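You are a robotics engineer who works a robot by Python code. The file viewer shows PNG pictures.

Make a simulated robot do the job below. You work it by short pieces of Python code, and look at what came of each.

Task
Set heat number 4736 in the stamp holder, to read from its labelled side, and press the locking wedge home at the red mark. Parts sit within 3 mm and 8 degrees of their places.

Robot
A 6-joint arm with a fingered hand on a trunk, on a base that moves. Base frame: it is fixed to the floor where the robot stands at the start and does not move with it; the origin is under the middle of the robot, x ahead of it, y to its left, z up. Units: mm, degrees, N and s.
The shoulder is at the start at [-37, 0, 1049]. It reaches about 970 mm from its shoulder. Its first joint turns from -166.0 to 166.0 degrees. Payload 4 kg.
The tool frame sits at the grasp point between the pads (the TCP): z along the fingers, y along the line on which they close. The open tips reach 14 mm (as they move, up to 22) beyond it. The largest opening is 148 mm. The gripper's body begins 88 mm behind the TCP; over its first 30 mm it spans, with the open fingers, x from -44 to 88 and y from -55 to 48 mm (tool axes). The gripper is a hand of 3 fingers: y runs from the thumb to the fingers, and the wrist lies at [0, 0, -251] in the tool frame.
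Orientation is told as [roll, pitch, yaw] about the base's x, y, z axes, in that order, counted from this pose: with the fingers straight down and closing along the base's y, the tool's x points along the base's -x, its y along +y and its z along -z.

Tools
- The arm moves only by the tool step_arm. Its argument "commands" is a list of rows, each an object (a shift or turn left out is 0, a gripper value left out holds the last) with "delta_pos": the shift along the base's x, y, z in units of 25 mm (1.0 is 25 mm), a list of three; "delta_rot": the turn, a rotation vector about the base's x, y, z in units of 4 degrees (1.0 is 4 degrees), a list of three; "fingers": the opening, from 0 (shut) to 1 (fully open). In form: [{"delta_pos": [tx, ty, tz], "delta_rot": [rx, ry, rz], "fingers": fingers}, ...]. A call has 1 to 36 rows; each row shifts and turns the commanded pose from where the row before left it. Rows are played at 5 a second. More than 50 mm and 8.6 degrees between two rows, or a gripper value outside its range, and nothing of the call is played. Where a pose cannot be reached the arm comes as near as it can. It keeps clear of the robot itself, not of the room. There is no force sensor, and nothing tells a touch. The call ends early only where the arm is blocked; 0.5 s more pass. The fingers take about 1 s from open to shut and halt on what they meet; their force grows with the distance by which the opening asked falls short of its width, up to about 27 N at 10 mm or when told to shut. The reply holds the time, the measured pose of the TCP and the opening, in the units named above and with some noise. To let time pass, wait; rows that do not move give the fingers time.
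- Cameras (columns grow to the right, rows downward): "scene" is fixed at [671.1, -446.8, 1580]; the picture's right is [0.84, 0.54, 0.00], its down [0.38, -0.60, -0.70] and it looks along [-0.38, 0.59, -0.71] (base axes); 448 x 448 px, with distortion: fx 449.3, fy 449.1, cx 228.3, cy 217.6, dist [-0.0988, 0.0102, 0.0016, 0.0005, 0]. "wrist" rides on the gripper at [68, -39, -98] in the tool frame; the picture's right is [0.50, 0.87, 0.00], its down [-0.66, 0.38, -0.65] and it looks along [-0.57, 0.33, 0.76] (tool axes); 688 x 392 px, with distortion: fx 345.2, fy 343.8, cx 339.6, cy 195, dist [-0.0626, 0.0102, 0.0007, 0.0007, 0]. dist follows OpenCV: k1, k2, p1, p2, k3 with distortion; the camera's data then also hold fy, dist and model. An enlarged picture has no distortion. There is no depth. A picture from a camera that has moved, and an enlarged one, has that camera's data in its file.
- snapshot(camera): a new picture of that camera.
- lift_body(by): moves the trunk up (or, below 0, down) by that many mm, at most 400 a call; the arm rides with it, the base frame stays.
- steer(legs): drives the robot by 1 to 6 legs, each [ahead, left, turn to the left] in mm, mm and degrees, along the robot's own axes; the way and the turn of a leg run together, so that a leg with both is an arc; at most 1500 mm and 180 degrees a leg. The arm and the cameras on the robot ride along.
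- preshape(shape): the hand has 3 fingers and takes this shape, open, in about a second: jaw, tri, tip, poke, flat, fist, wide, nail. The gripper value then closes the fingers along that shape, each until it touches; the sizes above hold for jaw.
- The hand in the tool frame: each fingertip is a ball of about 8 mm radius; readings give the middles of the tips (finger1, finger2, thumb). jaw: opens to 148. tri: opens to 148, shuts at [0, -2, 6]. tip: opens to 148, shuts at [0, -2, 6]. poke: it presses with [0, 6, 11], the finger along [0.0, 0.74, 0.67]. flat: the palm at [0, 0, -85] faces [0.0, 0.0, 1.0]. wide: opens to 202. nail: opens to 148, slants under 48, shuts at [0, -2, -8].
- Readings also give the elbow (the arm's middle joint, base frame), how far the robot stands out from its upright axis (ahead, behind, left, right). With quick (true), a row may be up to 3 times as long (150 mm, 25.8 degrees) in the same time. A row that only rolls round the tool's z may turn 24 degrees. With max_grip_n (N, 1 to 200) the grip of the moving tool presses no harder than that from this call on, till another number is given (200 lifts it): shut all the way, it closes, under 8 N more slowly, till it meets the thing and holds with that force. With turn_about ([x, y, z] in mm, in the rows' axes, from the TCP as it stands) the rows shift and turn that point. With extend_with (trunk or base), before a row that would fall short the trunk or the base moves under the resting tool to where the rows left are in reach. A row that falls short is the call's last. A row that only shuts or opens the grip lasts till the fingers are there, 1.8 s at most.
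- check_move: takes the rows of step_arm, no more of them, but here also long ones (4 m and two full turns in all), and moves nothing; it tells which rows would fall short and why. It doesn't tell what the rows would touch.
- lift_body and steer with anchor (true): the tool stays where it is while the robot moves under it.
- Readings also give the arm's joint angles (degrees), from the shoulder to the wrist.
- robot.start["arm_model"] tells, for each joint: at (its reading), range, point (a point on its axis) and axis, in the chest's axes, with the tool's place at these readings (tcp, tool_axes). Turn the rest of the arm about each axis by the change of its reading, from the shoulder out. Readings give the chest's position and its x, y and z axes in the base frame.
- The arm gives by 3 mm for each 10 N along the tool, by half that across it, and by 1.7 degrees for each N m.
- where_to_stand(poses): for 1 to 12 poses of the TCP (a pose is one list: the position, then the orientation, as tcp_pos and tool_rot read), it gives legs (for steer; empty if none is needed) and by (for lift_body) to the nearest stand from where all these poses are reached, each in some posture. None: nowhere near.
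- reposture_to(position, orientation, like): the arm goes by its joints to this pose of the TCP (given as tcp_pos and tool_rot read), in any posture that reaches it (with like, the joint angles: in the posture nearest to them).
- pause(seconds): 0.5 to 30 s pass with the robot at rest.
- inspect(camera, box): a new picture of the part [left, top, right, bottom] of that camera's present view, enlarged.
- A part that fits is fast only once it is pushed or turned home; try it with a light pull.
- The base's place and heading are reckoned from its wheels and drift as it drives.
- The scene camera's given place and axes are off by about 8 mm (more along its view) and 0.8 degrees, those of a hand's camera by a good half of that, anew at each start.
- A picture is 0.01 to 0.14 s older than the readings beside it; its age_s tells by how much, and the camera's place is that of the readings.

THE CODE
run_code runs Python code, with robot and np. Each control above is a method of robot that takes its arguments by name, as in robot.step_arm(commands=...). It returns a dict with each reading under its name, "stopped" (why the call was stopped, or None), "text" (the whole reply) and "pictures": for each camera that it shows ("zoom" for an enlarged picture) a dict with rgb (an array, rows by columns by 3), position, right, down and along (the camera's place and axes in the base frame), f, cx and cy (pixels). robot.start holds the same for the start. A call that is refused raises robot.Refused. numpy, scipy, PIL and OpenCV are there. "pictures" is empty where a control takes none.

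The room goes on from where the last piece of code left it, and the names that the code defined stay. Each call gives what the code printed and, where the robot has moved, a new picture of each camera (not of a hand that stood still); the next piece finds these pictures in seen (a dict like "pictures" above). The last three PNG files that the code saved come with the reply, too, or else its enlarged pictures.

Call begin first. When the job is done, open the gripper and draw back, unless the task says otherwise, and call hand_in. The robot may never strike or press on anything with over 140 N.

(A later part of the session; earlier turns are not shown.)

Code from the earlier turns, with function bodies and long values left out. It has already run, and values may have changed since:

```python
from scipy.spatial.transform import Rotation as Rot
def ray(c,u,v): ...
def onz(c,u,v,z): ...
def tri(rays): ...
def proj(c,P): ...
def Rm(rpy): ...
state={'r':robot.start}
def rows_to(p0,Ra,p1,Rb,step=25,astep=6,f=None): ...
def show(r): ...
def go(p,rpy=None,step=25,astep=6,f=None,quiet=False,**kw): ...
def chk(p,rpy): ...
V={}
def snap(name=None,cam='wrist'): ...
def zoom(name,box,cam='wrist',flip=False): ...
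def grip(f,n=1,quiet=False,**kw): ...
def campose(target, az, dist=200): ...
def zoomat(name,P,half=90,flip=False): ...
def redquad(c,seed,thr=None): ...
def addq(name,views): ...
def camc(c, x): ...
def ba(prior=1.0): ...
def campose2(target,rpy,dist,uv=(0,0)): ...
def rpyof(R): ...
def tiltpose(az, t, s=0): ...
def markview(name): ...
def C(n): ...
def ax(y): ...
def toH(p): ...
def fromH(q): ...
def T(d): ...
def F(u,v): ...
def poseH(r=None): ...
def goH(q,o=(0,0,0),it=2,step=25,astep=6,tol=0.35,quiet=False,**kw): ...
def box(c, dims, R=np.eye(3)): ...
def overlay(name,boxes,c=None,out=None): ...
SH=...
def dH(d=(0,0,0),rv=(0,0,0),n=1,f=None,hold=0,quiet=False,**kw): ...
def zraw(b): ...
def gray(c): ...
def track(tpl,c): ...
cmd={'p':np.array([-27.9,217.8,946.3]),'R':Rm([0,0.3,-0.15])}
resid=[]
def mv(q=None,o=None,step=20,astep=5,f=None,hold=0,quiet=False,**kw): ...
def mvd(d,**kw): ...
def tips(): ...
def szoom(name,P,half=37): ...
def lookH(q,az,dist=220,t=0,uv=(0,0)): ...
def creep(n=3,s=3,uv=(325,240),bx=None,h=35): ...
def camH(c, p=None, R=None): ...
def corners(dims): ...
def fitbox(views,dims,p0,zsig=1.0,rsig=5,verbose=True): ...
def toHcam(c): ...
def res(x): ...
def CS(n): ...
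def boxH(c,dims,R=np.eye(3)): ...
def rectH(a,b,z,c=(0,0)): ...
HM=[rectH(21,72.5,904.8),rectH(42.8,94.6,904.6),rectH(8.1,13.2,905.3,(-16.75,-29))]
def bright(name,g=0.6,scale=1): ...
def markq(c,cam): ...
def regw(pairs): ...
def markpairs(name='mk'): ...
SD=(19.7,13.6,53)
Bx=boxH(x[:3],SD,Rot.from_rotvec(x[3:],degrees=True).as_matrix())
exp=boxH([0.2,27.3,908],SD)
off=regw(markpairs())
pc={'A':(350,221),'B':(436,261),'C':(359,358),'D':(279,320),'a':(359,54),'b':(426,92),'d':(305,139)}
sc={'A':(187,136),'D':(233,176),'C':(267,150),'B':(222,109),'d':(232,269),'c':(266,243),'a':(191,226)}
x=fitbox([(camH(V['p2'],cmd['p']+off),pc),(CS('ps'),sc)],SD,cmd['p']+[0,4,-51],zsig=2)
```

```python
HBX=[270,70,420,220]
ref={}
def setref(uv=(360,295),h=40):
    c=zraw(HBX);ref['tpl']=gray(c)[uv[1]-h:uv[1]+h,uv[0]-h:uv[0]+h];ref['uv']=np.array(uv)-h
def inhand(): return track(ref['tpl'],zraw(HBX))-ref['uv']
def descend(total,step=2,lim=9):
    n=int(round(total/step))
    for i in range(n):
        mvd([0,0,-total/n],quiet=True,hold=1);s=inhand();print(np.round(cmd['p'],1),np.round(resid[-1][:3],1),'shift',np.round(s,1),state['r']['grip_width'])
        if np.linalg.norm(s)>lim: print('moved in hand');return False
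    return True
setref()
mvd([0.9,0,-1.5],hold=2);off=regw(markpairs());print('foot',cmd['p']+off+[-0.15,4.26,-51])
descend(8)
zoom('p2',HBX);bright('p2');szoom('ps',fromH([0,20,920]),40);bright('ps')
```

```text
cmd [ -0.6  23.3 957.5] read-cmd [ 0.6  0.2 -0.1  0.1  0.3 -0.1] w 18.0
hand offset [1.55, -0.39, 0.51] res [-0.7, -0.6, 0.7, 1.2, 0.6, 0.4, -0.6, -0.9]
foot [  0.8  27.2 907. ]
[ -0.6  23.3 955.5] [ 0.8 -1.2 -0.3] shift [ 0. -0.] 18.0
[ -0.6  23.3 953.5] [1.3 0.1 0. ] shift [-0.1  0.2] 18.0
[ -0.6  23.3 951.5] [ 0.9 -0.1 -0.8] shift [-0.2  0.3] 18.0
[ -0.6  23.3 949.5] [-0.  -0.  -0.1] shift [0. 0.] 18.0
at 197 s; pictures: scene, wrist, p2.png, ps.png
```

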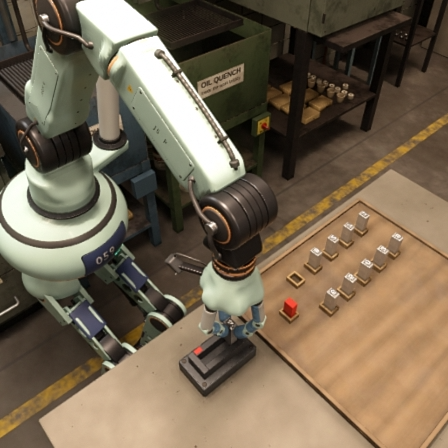

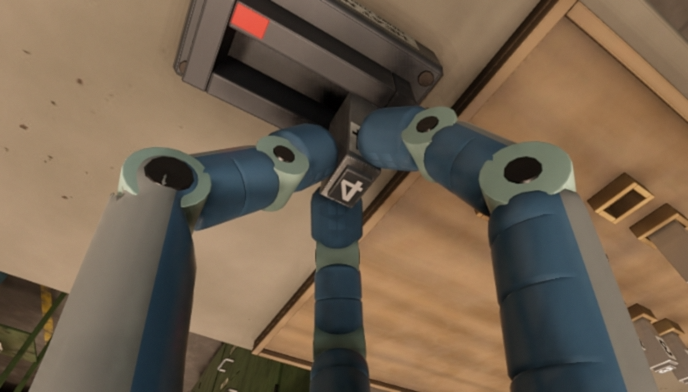

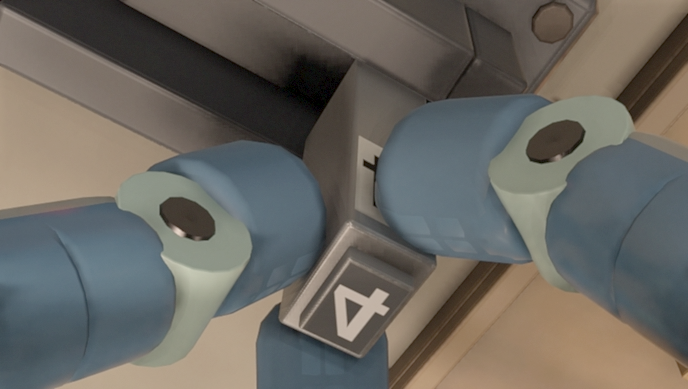

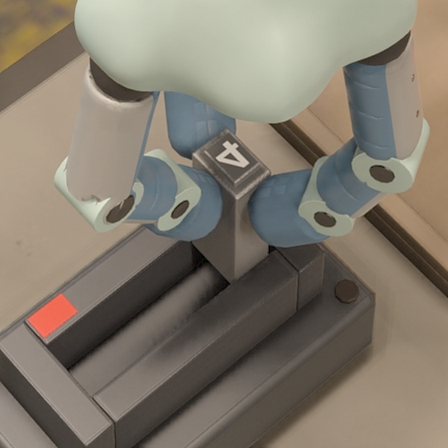

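```python
ok=descend(15,step=3)
if ok:
    for i in range(2):
        mvd([0,1.2,0],hold=1,quiet=True);print(cmd['p'],inhand())
    descend(4.4,step=1.1,lim=4)
off=regw(markpairs());print('foot',cmd['p']+off+[-0.15,4.26,-51])
zoom('p2',HBX);bright('p2');szoom('ps',fromH([0,20,915]),40);bright('ps')
```

```text
[ -0.6  23.3 946.5] [-0.1  0.5  1.7] shift [0.  0.1] 18.0
[ -0.6  23.3 943.5] [ 0.3  0.  -0.7] shift [0.1 0.1] 18.0
[ -0.6  23.3 940.5] [ 1.1 -0.3 -1.1] shift [-0.   0.2] 18.0
[ -0.6  23.3 937.5] [ 0.5 -0.8 -0.8] shift [-0.   0.1] 18.0
[ -0.6  23.3 934.5] [ 0.7  0.1 -0.6] shift [0.1 0. ] 18.0
[ -0.6  24.5 934.5] [ 0.4 -1. ]
[ -0.6  25.7 934.5] [ 0.9 -0.9]
[ -0.6  25.7 933.4] [-0.2  0.4  0.6] shift [ 0.9 -1. ] 17.9
[ -0.6  25.7 932.3] [ 0.3 -0.3  0.1] shift [ 0.8 -1. ] 17.9
[ -0.6  25.7 931.2] [ 0.3 -0.9 -0.8] shift [ 1.8 -1.4] 17.9
[ -0.6  25.7 930.1] [ 0.3 -0.9  0.2] shift [ 0.7 -0.1] 18.0
hand offset [1.55, -0.25, 0.82] res [-0.9, -0.6, 0.8, 1.5, 0.8, 0.4, -0.7, -1.1]
foot [  0.8  29.7 879.9]
at 203 s; pictures: scene, wrist, p2.png, ps.png
```

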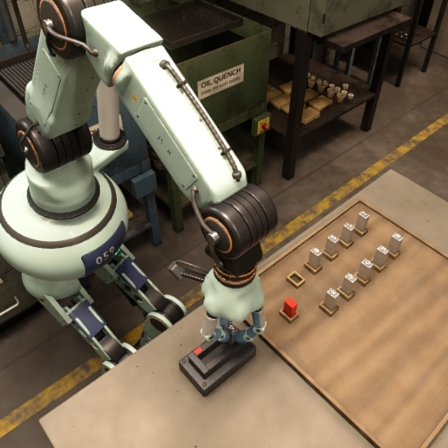

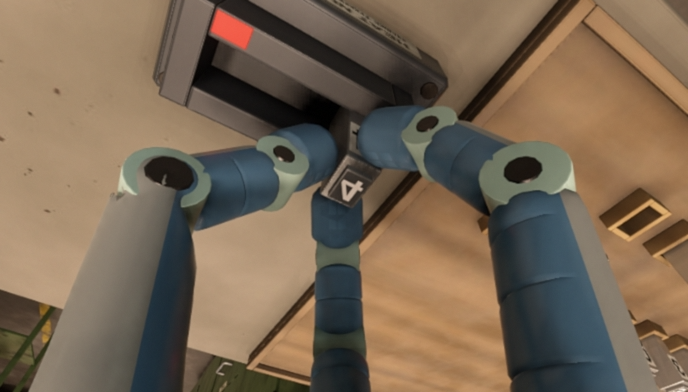

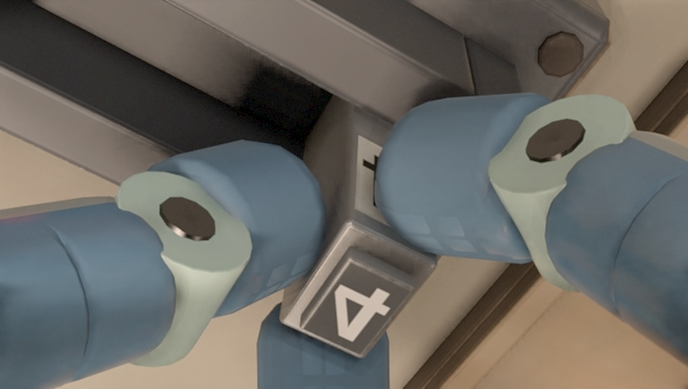

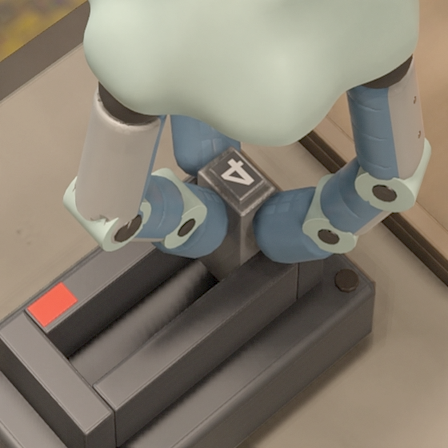

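```python
descend(1.1,step=1.1,lim=4)
mvd([0,-1.1,0],hold=1)
grip(0.24,n=5);tips()
zoom('p2',HBX);bright('p2')
mvd([0,0,35],step=8)
szoom('ps',fromH([0,20,915]),40);bright('ps')
overlay('ps',[boxH([0.3,29.3,880.3],SD)],c=CS('ps'))
```

```text
[ -0.6  25.7 929. ] [ 1.5 -1.   2.4] shift [1.2 1.1] 17.8
cmd [ -0.6  24.6 929. ] read-cmd [ 1.3  0.2  2.3  0.1  0.2 -0.1] w 17.7
f 0.24 w 37.4 [[22.7, 12.8, 5.1], [-23.4, 12.3, 6.5], [0.1, -24.4, 5.7]] [468.4, -116.9, 930.1]
tips [[22.7, 12.8, 5.1], [-23.4, 12.3, 6.5], [0.1, -24.4, 5.7]] r [26.1 26.4 24.4] w 37.4
cmd [ -0.6  24.6 964. ] read-cmd [ 1.6 -0.5 -0.2  0.1  0.2 -0.1] w 37.9
at 208 s; pictures: scene, wrist, p2.png, ps.png, ps_o.png
```

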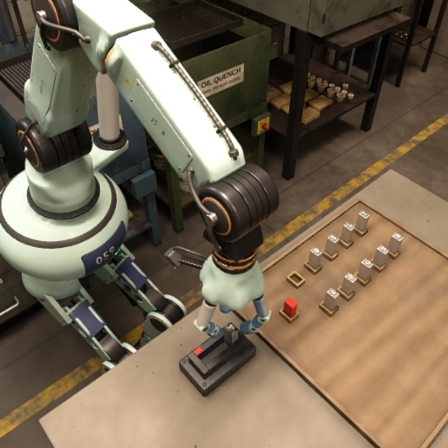

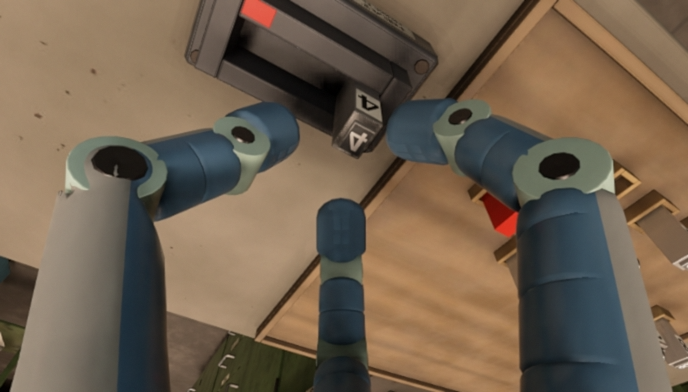

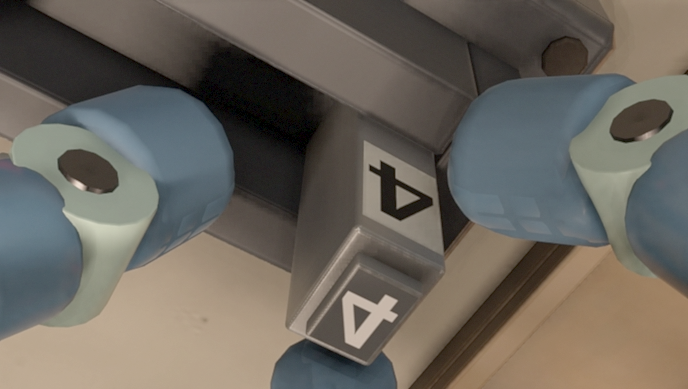

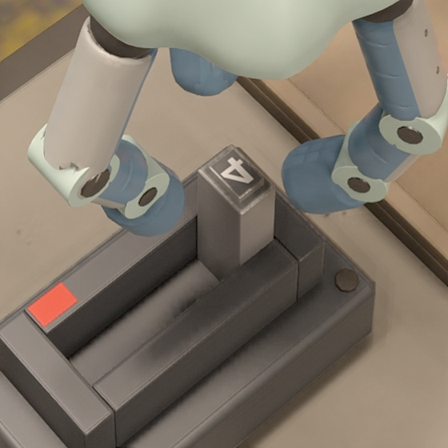

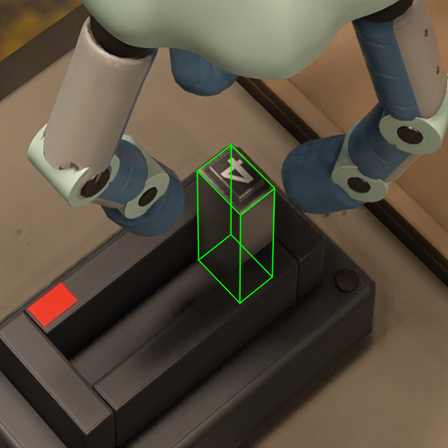

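```python
mvd([0,0,20]);grip(0.27,n=2)
mv([-28.3,380.4-8.5,975],[0,0,0],step=30);mv([-28.3,380.4-8.5,930],step=12,hold=2)
zoom('g',HBX);overlay('g',[boxH(SH['7'],SD)],c=camH(V['g']))
szoom('gs',fromH(SH['7']+[0,0,40]));overlay('gs',[boxH(SH['7'],SD)],c=CS('gs'))
bright('g',0.8)
```

```text
cmd [ -0.6  24.6 984. ] read-cmd [-0.2 -0.8 -0.5 -0.1  0.3  0. ] w 37.9
f 0.27 w 41.7 [[24.7, 13.9, 5.9], [-24.2, 13.4, 6.2], [-0.3, -28.2, 5.3]] [467.0, -119.2, 983.3]
cmd [-28.3 371.9 975. ] read-cmd [ 2.2 -0.9  1.1 -0.4  0.1 -0.2] w 41.9
cmd [-28.3 371.9 930. ] read-cmd [ 0.3 -1.2  2.  -0.3  0.1 -0.2] w 41.9
at 213 s; pictures: scene, wrist, gs.png, gs_o.png, g.png
```

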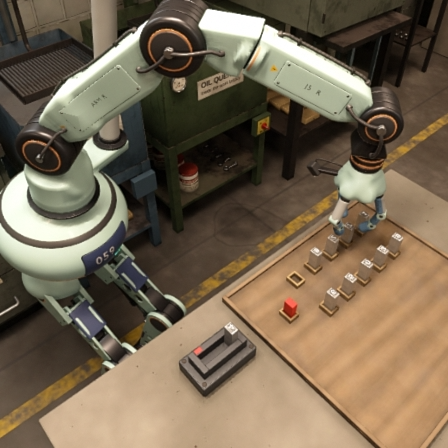

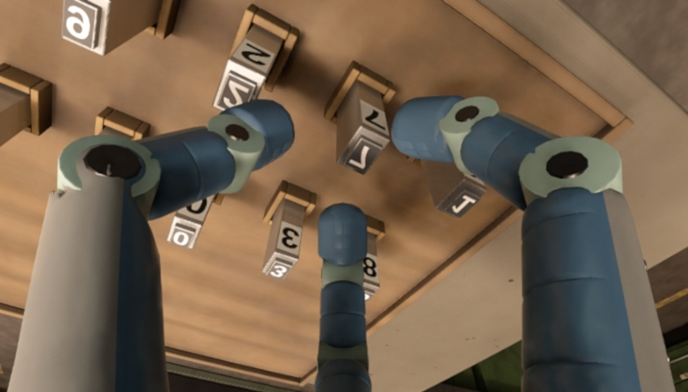

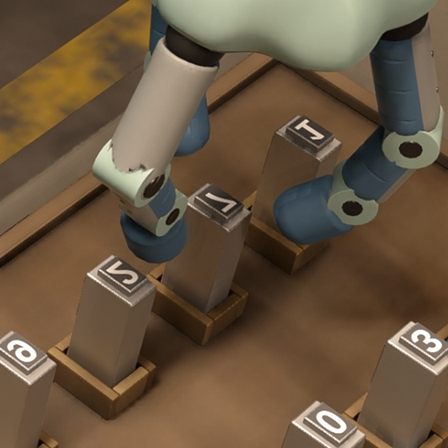

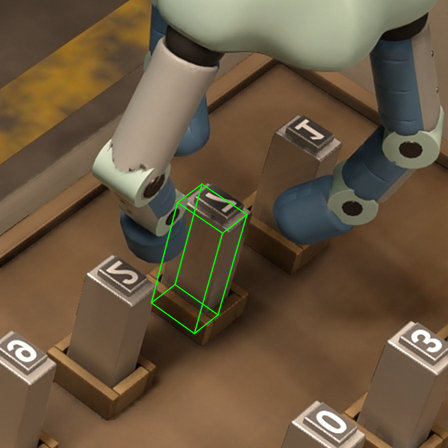

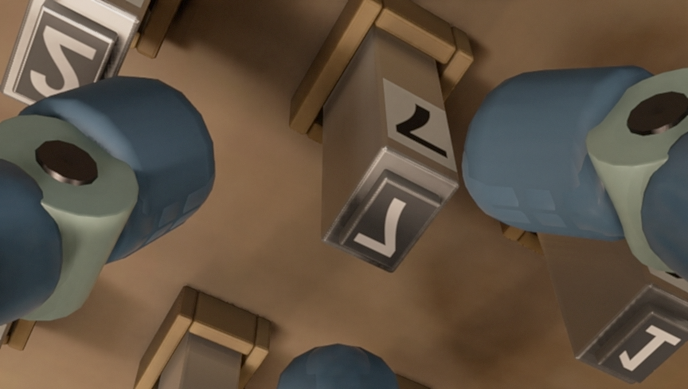

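```python
c=camH(V['u0'],np.array([-28.3,215.6,910]),Rm([0,0,0]))
a=np.array([onz(c,*p,913) for p in [(373,208),(445,240),(381,321),(310,291)]]);print(a,a.mean(0)-[-28.3,215.6,910])
def topoff(name,ps,z=913):
    c=camH(V[name]);a=np.array([onz(c,*p,z) for p in ps]);d=a.mean(0)-cmd['p']
    e=(a[1]-a[0]+a[2]-a[3])/2;g=(a[3]-a[0]+a[2]-a[1])/2
    print(a,'offset',d,'yaw',np.degrees(np.arctan2(g[1],g[0])),np.degrees(np.arctan2(-e[0],e[1])));return d
d=topoff('g',[(386,147),(459,184),(392,272),(322,238)])
```

```text
[[-38.5 216.6 913. ]
 [-38.9 229.3 913. ]
 [-19.4 229.8 913. ]
 [-19.4 216.3 913. ]] [-0.7  7.4  3. ]
[[-40.8 373.8 913. ]
 [-40.9 386.7 913. ]
 [-21.7 386.9 913. ]
 [-21.9 373.6 913. ]] offset [ -3.    8.4 -17. ] yaw -0.00046306609937446784 -0.3622081275759076
at 213 s; pictures: none, as the robot has not moved
```

```python
mvd([-1.5,1.0,0]);mvd([0,0,-21],step=5,hold=2)
zoom('g',HBX);bright('g',0.8)
```

```text
cmd [-29.8 372.9 930. ] read-cmd [ 0.7 -0.7  2.  -0.3  0.1 -0.2] w 41.9
cmd [-29.8 372.9 909. ] read-cmd [ 0.5 -2.1  1.3 -0.3  0.1 -0.2] w 41.9
at 215 s; pictures: scene, wrist, g.png
```

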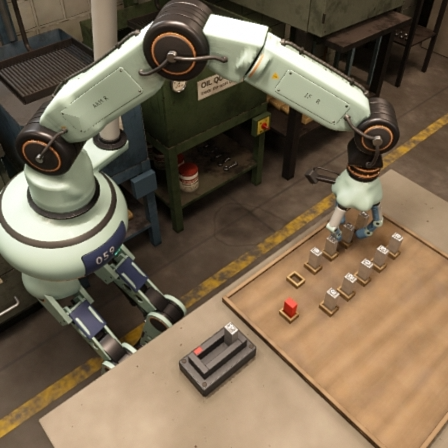

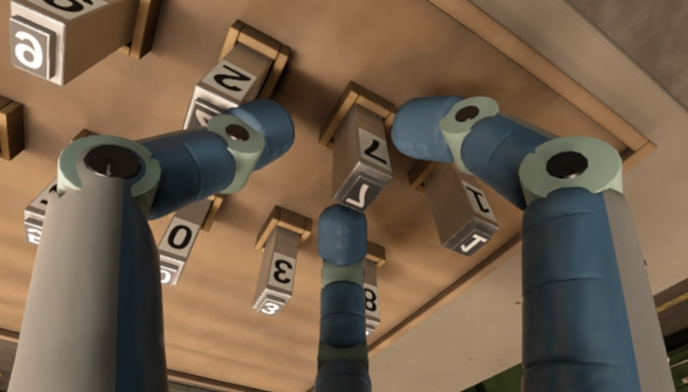

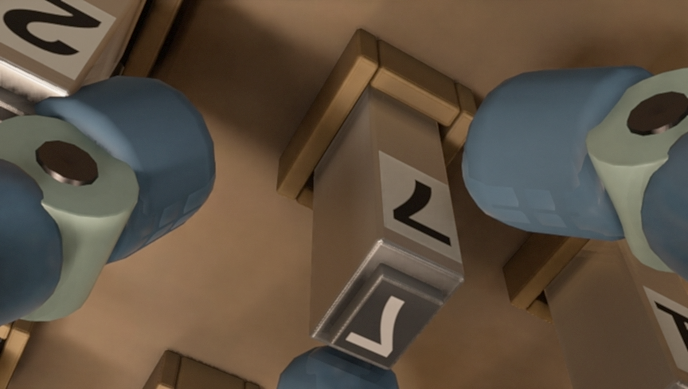

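```python
d=topoff('g',[(381,239),(464,279),(392,372),(310,336)],z=cmd['p'][2]+3)
def pinch(follow=3):
    grip(0.2,n=4,max_grip_n=7,quiet=True);tips()
    grip(0.06,n=10,max_grip_n=7,quiet=True);tips()
    mvd([0,follow,0],step=1.5,hold=2,quiet=True)
    zoom('u1',HBX);bright('u1',0.8)
    mvd([0,0,6],step=2,hold=3);tips()
    zoom('u2',HBX);bright('u2',0.8)
if abs(d[0]+0.7)<1.3 and abs(d[1]-7.4)<1.3: pinch(2)
```

```text
[[-39.8 374.6 912. ]
 [-39.7 387.9 912. ]
 [-19.9 388.8 912. ]
 [-20.1 374.8 912. ]] offset [-0.1  8.6  3. ] yaw 1.5345357039061776 -0.694164623022413
tips [[20.1, 12.1, 6.4], [-20.1, 12.2, 5.7], [0.5, -23.0, 6.2]] r [23.5 23.5 23. ] w 30.1
tips [[14.9, 7.1, 6.2], [-17.0, 7.4, 5.7], [0.0, -9.0, 4.4]] r [16.5 18.5  9. ] w 15.1
cmd [-29.8 374.9 915. ] read-cmd [-0.5 -2.1  0.4 -0.3  0.1 -0.2] w 14.8
tips [[14.0, 7.5, 5.9], [-16.6, 7.4, 5.7], [0.0, -9.0, 4.4]] r [15.9 18.2  9. ] w 14.8
at 222 s; pictures: scene, wrist, u1.png, u2.png
```

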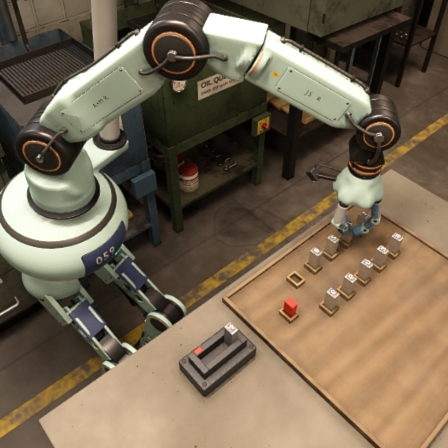

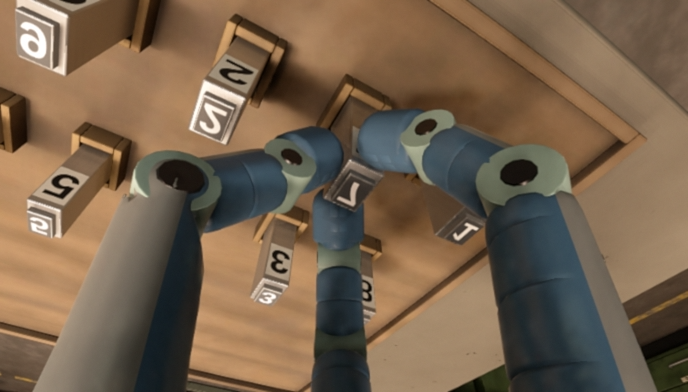

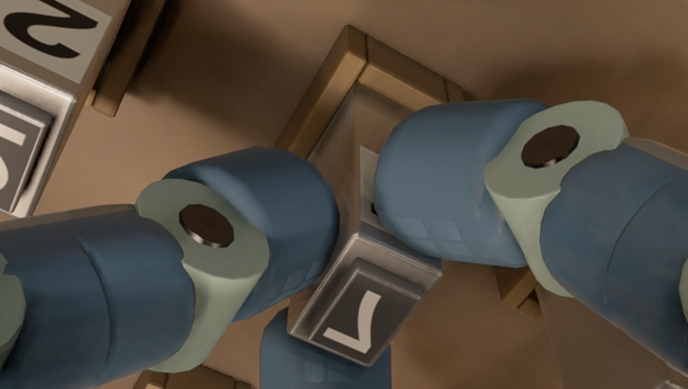

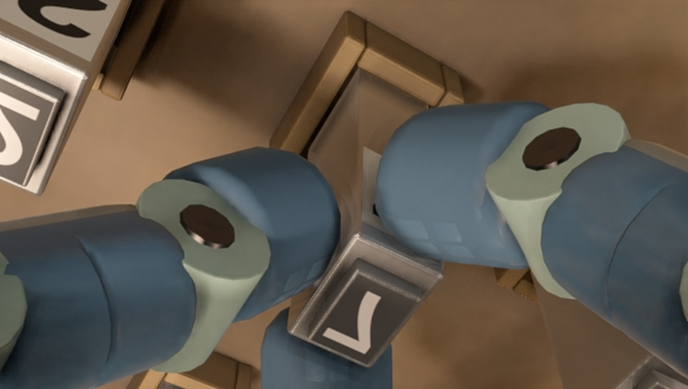

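```python
setref((355,315),35)
for i in range(2):
    state['r']=robot.pause(seconds=1.5);s=inhand();print(s);tips()
if np.linalg.norm(s)<8:
    mvd([0,0,8],step=2,hold=2);print(inhand())
    mvd([0,0,30],step=5,hold=3);tips();print(inhand())
zoom('l',HBX);bright('l',0.7);szoom('ls',fromH(cmd['p']+[0,6,-25]));bright('ls',0.7)
```

```text
[-0. -0.]
tips [[14.0, 7.5, 5.9], [-16.6, 7.4, 5.7], [0.0, -9.0, 4.4]] r [15.9 18.2  9. ] w 14.8
[2.3 1.3]
tips [[14.0, 7.5, 5.9], [-16.6, 7.4, 5.7], [0.1, -8.2, 3.2]] r [15.9 18.2  8.2] w 16.0
cmd [-29.8 374.9 923. ] read-cmd [ 0.2 -0.2  1.3 -0.3  0.1 -0.2] w 16.0
[2.1 1.2]
cmd [-29.8 374.9 953. ] read-cmd [-0.8  1.1  0.4 -0.3  0.1 -0.2] w 16.6
tips [[14.4, 6.6, 5.0], [-16.6, 7.4, 5.7], [0.3, -9.8, 2.9]] r [15.8 18.2  9.8] w 16.6
[ 0.4 -0.6]
at 228 s; pictures: scene, wrist, l.png, ls.png
```

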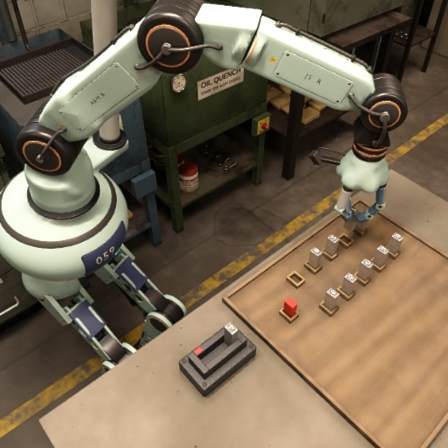

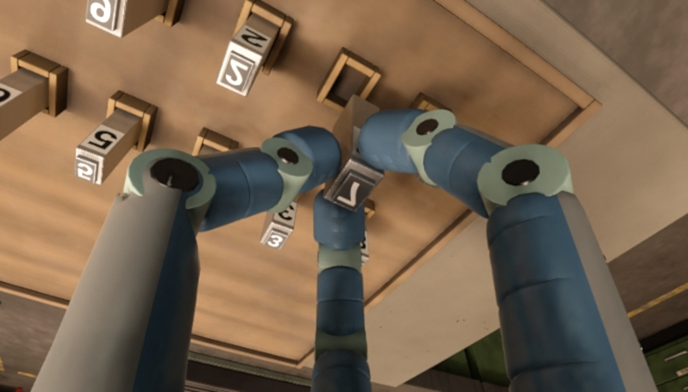

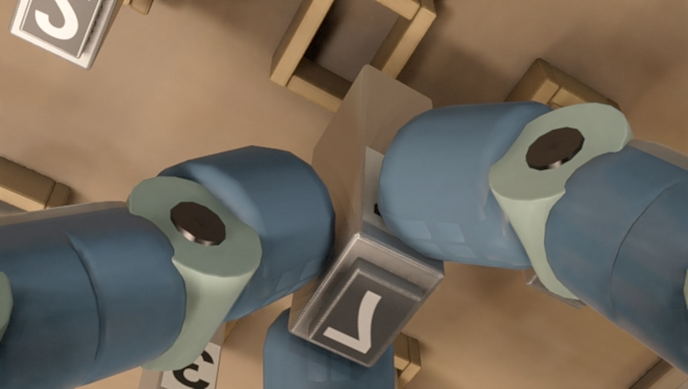

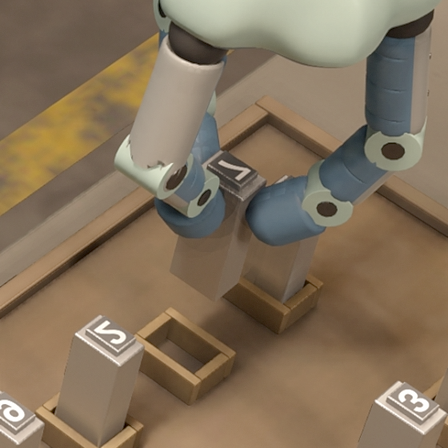

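```python
pc={'A':(358,232),'B':(444,273),'C':(368,368),'D':(288,329),'a':(367,64),'b':(432,100),'d':(314,147)}
x=fitbox([(camH(V['l']),pc)],SD,cmd['p']+[0,6,-50],zsig=1.5)
def inhand_pose(x,off=np.zeros(3)):
    R=Rot.from_rotvec(x[3:],degrees=True).as_matrix()
    return cmd['R'].T@(x[:3]-cmd['p']-off),cmd['R'].T@R
def handfor(foot,hp):
    Rt=hp[1].T
    return np.array(foot)-Rt@hp[0],rpyof(Rt)
hp=inhand_pose(x)
p,o=handfor([-1,8,945],hp);print(p,o)
mv([cmd['p'][0],cmd['p'][1],p[2]],step=8)
mv(p,o,step=14);tips();print(inhand())
p,o=handfor([-1,8,912],hp);mv(p,o,step=6,hold=3)
off=regw(markpairs())
zoom('p2',HBX);bright('p2');szoom('ps',fromH([0,10,925]),40);bright('ps')
```

```text
foot [-29.53, 383.2, 903.05] rot [3.17, 0.3, 0.15] sd [0.34, 0.25, 0.66, 0.23, 0.27, 0.47] res [-0.6, -0.8, 0.3, 2.3, 0.9, -1.7, -0.4, -0.1, 0.2, -1.0, -0.2, -0.1, -0.3, 1.5]
[ -1.5   2.5 995.3] [-3.2 -0.3 -0.1]
cmd [-29.8 374.9 995.3] read-cmd [-0.5  0.1  2.4 -0.3  0.  -0.2] w 16.0
cmd [ -1.5   2.5 995.3] read-cmd [-0.8  0.1  0.1 -0.  -0.1 -0. ] w 16.1
tips [[14.0, 7.6, 5.2], [-17.0, 7.0, 6.0], [0.1, -9.7, 3.7]] r [15.9 18.4  9.7] w 16.1
[-0.6  0.6]
cmd [ -1.5   2.5 962.3] read-cmd [ 0.1  0.5  2.  -0.2 -0.1 -0. ] w 16.1
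hand offset [0.35, 0.15, 0.71] res [-0.9, -1.0, 1.2, 0.9, 0.9, 0.8, -1.2, -0.5]
at 237 s; pictures: scene, wrist, p2.png, ps.png
```

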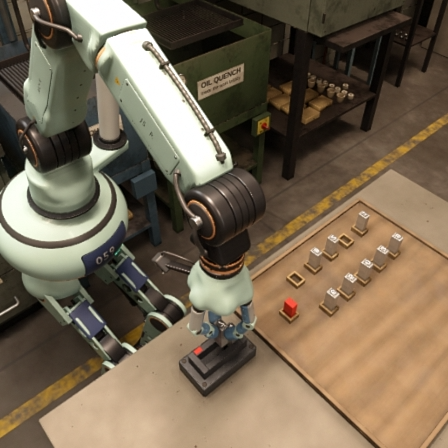

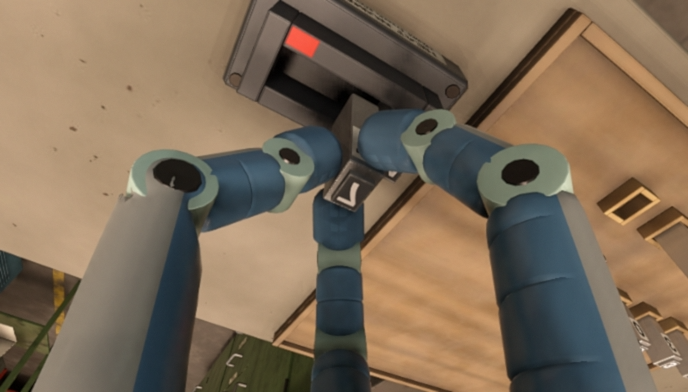

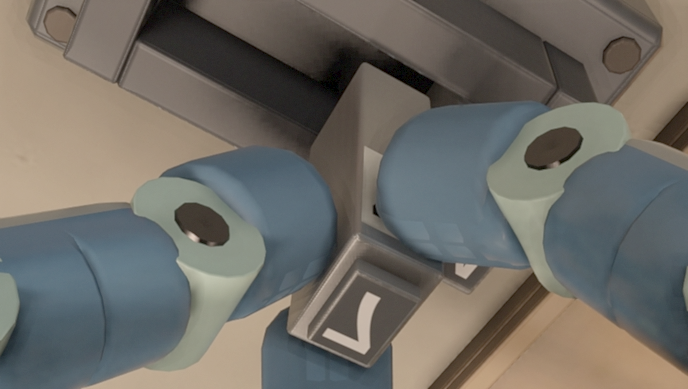

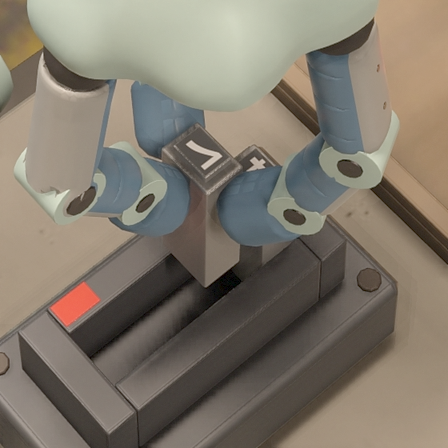

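```python
pc={'A':(357,233),'B':(443,274),'C':(367,369),'D':(286,330),'a':(364,61),'b':(430,97),'d':(311,145)}
sc={'A':(162,150),'D':(208,193),'C':(242,166),'B':(197,123),'d':(207,288),'c':(241,260),'a':(165,243)}
x=fitbox([(camH(V['p2'],cmd['p']+off),pc),(CS('ps'),sc)],SD,cmd['p']+[0,4,-50],zsig=2)
hp=inhand_pose(x,off)
def foot(off): return cmd['p']+off+cmd['R']@hp[0]
print(foot(off))
overlay('ps',[boxH(x[:3],SD,Rot.from_rotvec(x[3:],degrees=True).as_matrix())],c=CS('ps'))
```

```text
foot [-1.01, 7.63, 913.19] rot [-0.47, 0.34, 0.46] sd [0.15, 0.15, 0.19, 0.18, 0.2, 0.4] res [-0.7, 0.2, 1.0, 2.4, 2.3, -1.5, 1.3, 1.0, 1.2, 0.3, 0.4, 0.7, 1.3, 2.4, -1.8, 0.3, -3.0, 3.0, -1.1, 2.1, -1.1, 0.3, -1.5, 1.0, -1.5, 1.7, -2.2, 1.4]
[ -1.    7.6 913.2]
at 237 s; pictures: ps_o.png
```

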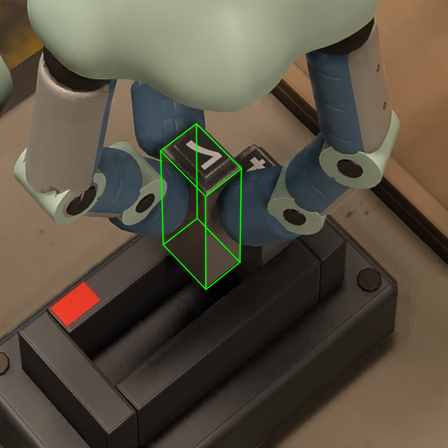

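```python
def regq():
    import io,contextlib
    with contextlib.redirect_stdout(io.StringIO()): return regw(markpairs())
def align(target,off):
    mvd(np.array(target)-foot(off),step=3,hold=2,quiet=True)
    for i in range(4):
        off=regq();f=foot(off);print('foot',f)
        if abs(f[0]-target[0])<0.6:break
        mvd([(target[0]-f[0])*0.7,0,-0.3],hold=2,quiet=True)
    return off
setref((355,315),35)
off=align([0.3,11.5,907.5],off)
ok=descend(8)
if ok: ok=descend(16,step=4)
off=regq();print('foot',foot(off))
zoom('p2',HBX);bright('p2');szoom('ps',fromH([0,10,915]),40);bright('ps')
```

```text
foot [  0.3  11.1 907.6]
[ -0.2   6.3 954.6] [-1.1 -0.6  2.3] shift [-0.6 -0.3] 16.1
[ -0.2   6.3 952.6] [-1.1 -0.4  1.2] shift [-0.7 -0.3] 16.1
[ -0.2   6.3 950.6] [-1.   0.6  1.6] shift [-0.7 -0.3] 16.1
[ -0.2   6.3 948.6] [-1.  -1.1  0.9] shift [ 0. -1.] 16.0
[ -0.2   6.3 944.6] [-0.2 -0.4  1.5] shift [-2.8 -2.8] 15.4
[ -0.2   6.3 940.6] [-1.4  0.4  0.9] shift [-3.  -2.7] 15.4
[ -0.2   6.3 936.6] [-2.1 -0.5  1.5] shift [-2.8 -2.5] 15.4
[ -0.2   6.3 932.6] [-0.9  0.5  1. ] shift [-1.5 -1.4] 16.1
foot [  0.4  12.4 883.8]
at 243 s; pictures: scene, wrist, p2.png, ps.png
```

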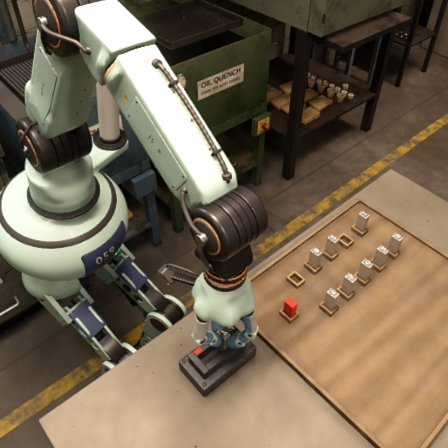

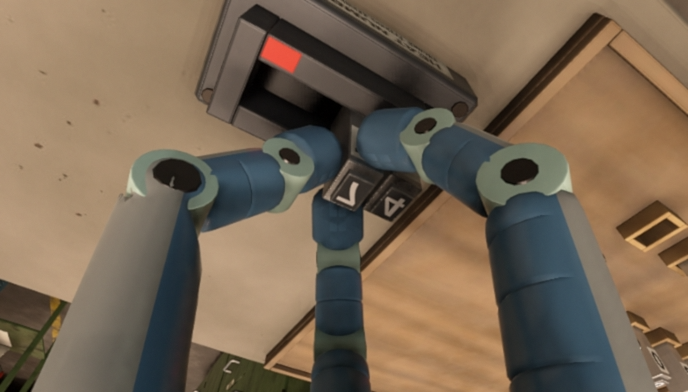

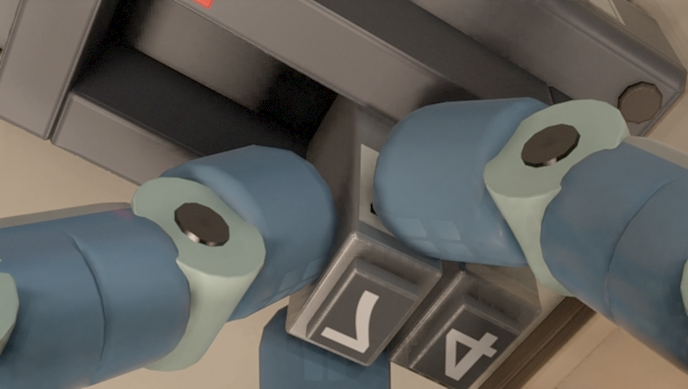

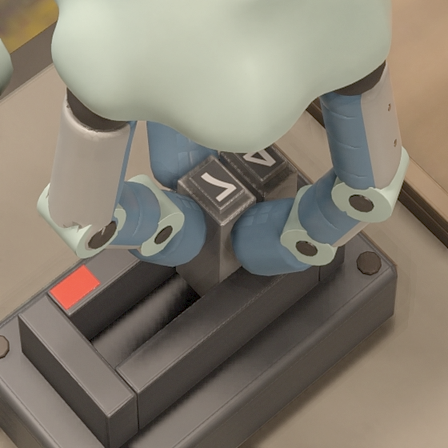

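```python
mvd([0,2.6,-2.2],step=1.2,hold=2);off=regq();print(foot(off),inhand())
zoom('p2',[290,130,440,240]);bright('p2');szoom('ps',fromH([0,15,925]),37);bright('ps')
```

```text
cmd [ -0.2   8.9 930.4] read-cmd [-0.2  0.4  3.  -0.1 -0.2 -0.1] w 16.1
[  0.5  14.  882. ] [-1.6 -0.8]
at 244 s; pictures: scene, wrist, p2.png, ps.png
```

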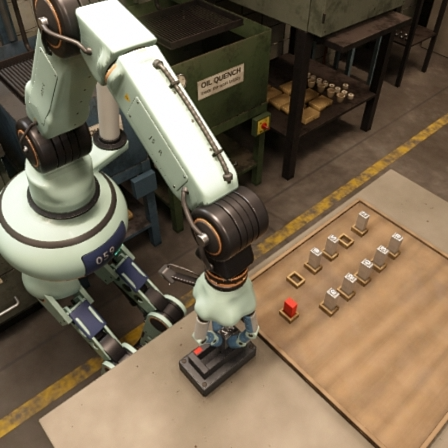

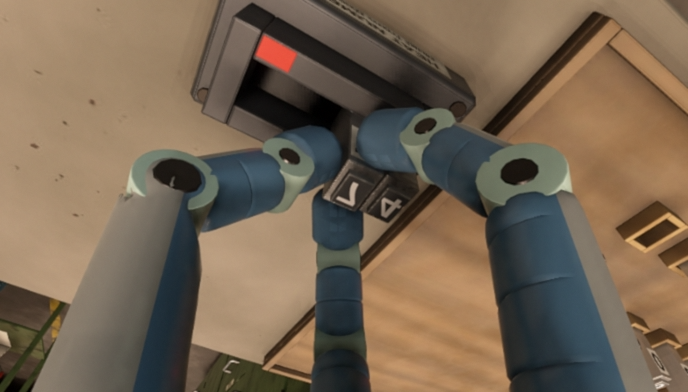

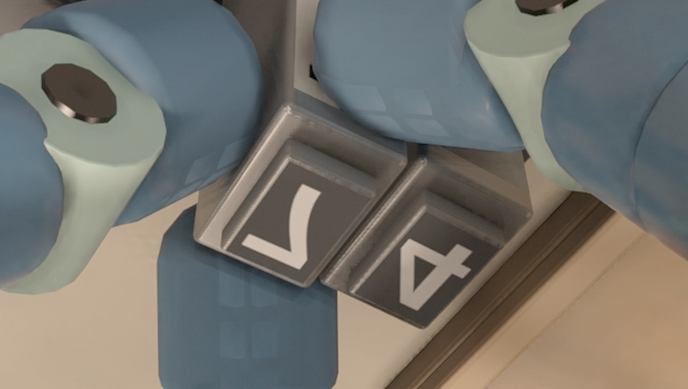

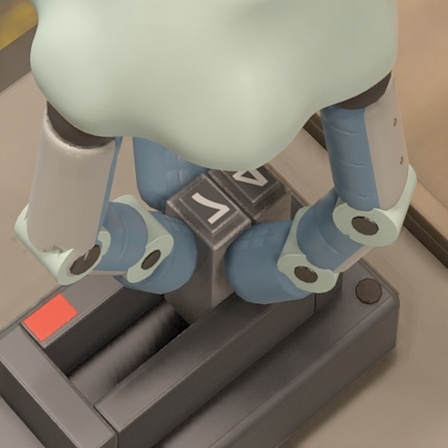

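```python
mvd([0,1.1,-0.8],hold=2);off=regq();print(foot(off),inhand())
mvd([0,0,-1.6],hold=2);off=regq();print(foot(off),inhand())
zoom('p2',[290,130,440,240]);bright('p2')
grip(0.24,n=5);tips()
mvd([0,0,35],step=8)
zoom('p3',[280,60,450,190]);bright('p3')
szoom('ps',fromH([0,15,915]),40);bright('ps')
overlay('ps',[boxH([0.3,29.3,880.3],SD),boxH([0.3,15.1,880.3],SD)],c=CS('ps'))
```

```text
cmd [ -0.2  10.  929.6] read-cmd [-0.8 -0.2  1.7 -0.1 -0.2 -0.1] w 16.1
[  0.3  15.3 880.9] [-1.7 -1.4]
cmd [ -0.2  10.  928. ] read-cmd [-0.8 -0.1  2.8 -0.1 -0.2 -0. ] w 16.3
[  0.4  15.1 879.7] [-1.3 -0.1]
f 0.24 w 37.8 [[22.9, 12.6, 5.3], [-22.3, 12.8, 6.3], [0.3, -26.5, 6.3]] [461.9, -131.9, 929.3]
tips [[22.9, 12.6, 5.3], [-22.3, 12.8, 6.3], [0.3, -26.5, 6.3]] r [26.1 25.7 26.5] w 37.8
cmd [ -0.2  10.  963. ] read-cmd [-1.  -0.9  0.9 -0.1 -0.2 -0. ] w 37.8
at 249 s; pictures: scene, wrist, p3.png, ps.png, ps_o.png
```

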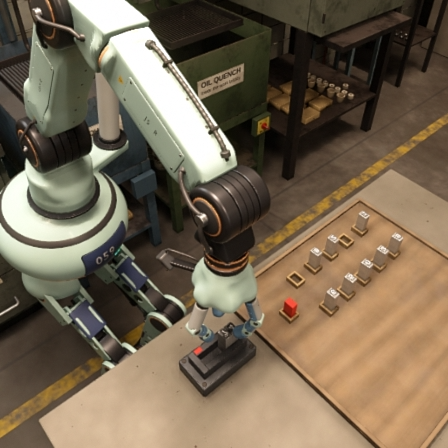

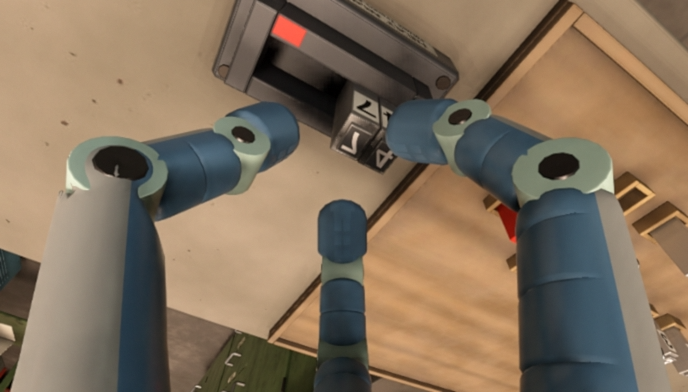

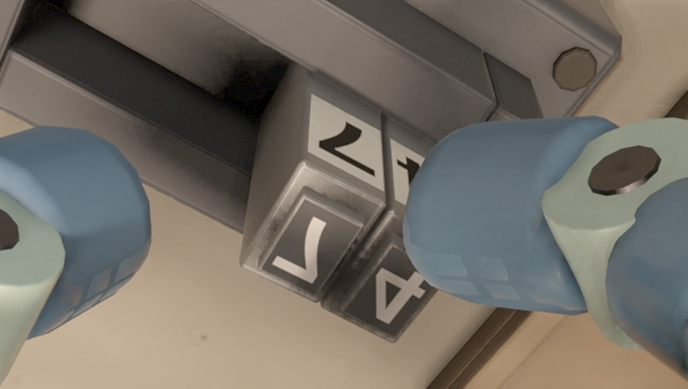

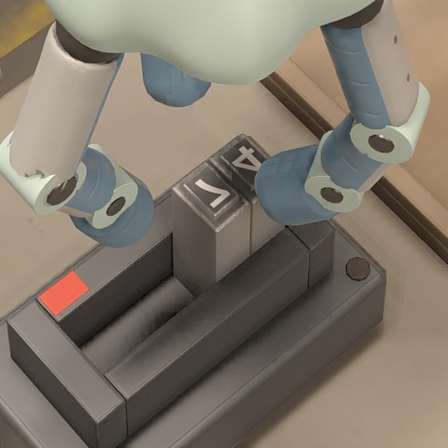

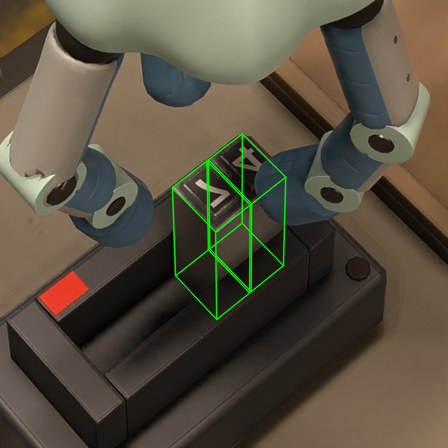

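```python
mvd([0,0,22]);grip(0.27,n=2)
mv([55.5,373.2,975],[0,0,0],step=30);mv([55.5,373.2,929],step=12,hold=2)
zoom('g',HBX);bright('g',0.8)
```

```text
cmd [ -0.2  10.  985. ] read-cmd [-1.6  0.2  2.4 -0.1 -0.3 -0. ] w 37.8
f 0.27 w 41.0 [[23.8, 14.3, 5.4], [-23.7, 13.8, 6.1], [-0.3, -28.1, 6.1]] [462.0, -132.0, 987.0]
cmd [ 55.5 373.2 975. ] read-cmd [-0.2 -3.1 -0.6 -0.1  0.1 -0.5] w 41.3
cmd [ 55.5 373.2 929. ] read-cmd [ 0.7 -0.6  1.4 -0.1  0.  -0.3] w 41.3
at 255 s; pictures: scene, wrist, g.png
```

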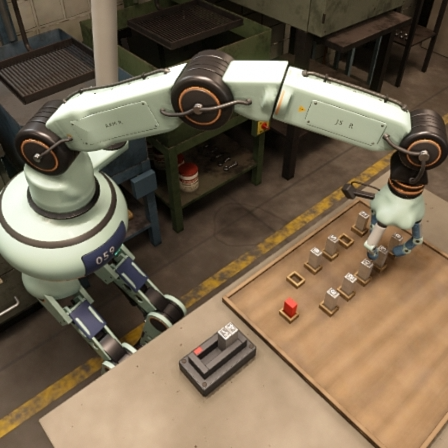

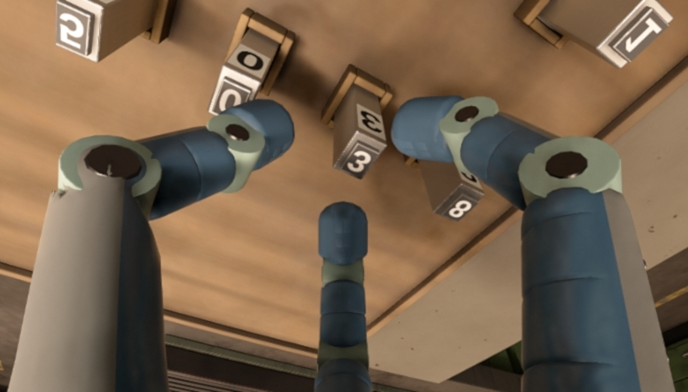

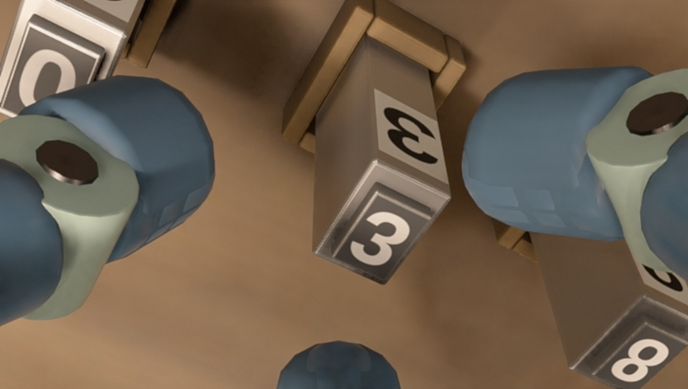

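```python
d=topoff('g',[(377,158),(451,195),(385,284),(313,250)],z=912)
mvd([d[0]+0.5,d[1]-7.8,0]);mvd([0,0,-20],step=5,hold=2)
zoom('g',HBX);bright('g',0.8)
```

```text
[[ 45.2 374.9 912. ]
 [ 45.1 388.1 912. ]
 [ 64.9 388.5 912. ]
 [ 64.7 374.8 912. ]] offset [ -0.5   8.4 -17. ] yaw 0.4986766225608457 -0.1861108382646963
cmd [ 55.5 373.8 929. ] read-cmd [-1.9 -1.1  1.9 -0.1  0.  -0.3] w 41.3
cmd [ 55.5 373.8 909. ] read-cmd [ 0.2 -0.5  1.  -0.1  0.  -0.3] w 40.9
at 257 s; pictures: scene, wrist, g.png
```

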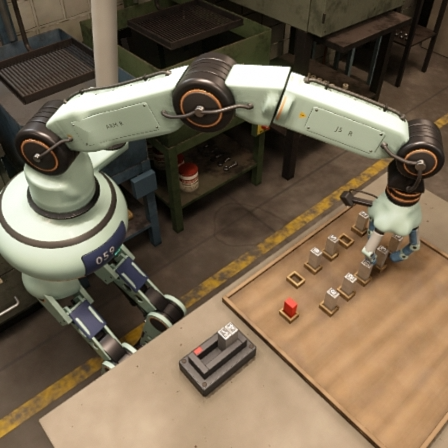

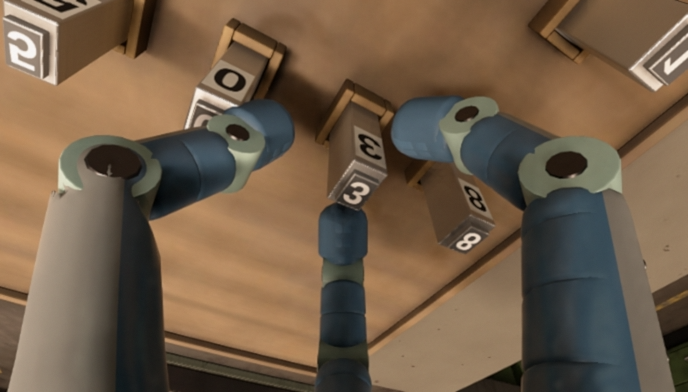

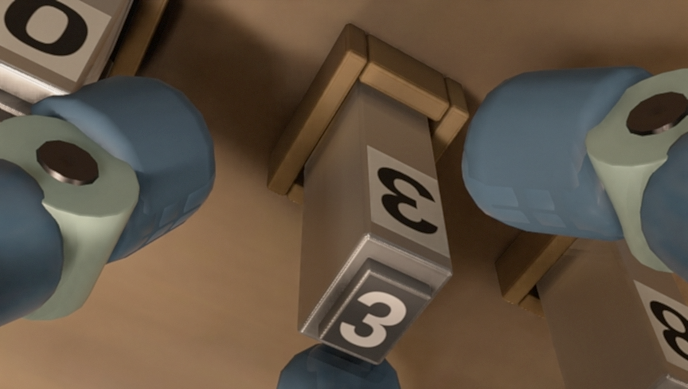

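```python
d=topoff('g',[(369,233),(453,273),(380,366),(298,331)],z=cmd['p'][2]+3)
def liftclear():
    setref((355,310),35)
    for i in range(2):
        state['r']=robot.pause(seconds=1.5);s=inhand();print(s)
    if np.linalg.norm(s)<8 and state['r']['grip_width']>12:
        mvd([0,0,8],step=2,hold=2);s=inhand();print(s)
        if np.linalg.norm(s)<10:
            mvd([0,0,30],step=5,hold=3);tips();print(inhand())
    zoom('l',HBX);bright('l',0.7)
if abs(d[0]+0.5)<1.3 and abs(d[1]-7.7)<1.3:
    pinch(3);liftclear()
```

```text
[[ 45.5 373.7 912. ]
 [ 45.5 386.9 912. ]
 [ 65.2 387.5 912. ]
 [ 65.1 373.7 912. ]] offset [-0.1  6.7  3. ] yaw 0.9399481935215254 -0.1826841977093981
tips [[19.8, 12.0, 6.2], [-20.5, 12.1, 5.8], [0.1, -23.4, 6.2]] r [23.2 23.8 23.4] w 29.8
tips [[15.4, 7.1, 6.3], [-15.4, 7.1, 6.9], [-0.8, -10.0, 4.4]] r [17. 17. 10.] w 15.8
cmd [ 55.5 376.8 915. ] read-cmd [-0.6  1.   0.3 -0.1  0.  -0.3] w 15.7
tips [[15.8, 7.1, 4.8], [-15.4, 7.1, 6.9], [-0.8, -10.0, 4.4]] r [17.3 17.  10. ] w 15.7
[ 1.1 -0.1]
[1.3 1. ]
cmd [ 55.5 376.8 923. ] read-cmd [-0.6  0.4 -0.9 -0.1  0.  -0.3] w 17.1
[0.5 0.7]
cmd [ 55.5 376.8 953. ] read-cmd [-0.3 -0.1  1.6 -0.1  0.  -0.3] w 16.4
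tips [[14.8, 7.5, 4.7], [-15.4, 7.1, 6.9], [-0.8, -10.0, 4.4]] r [16.6 17.  10. ] w 16.4
[ 0.  -0.1]
at 270 s; pictures: scene, wrist, u1.png, u2.png, l.png
```

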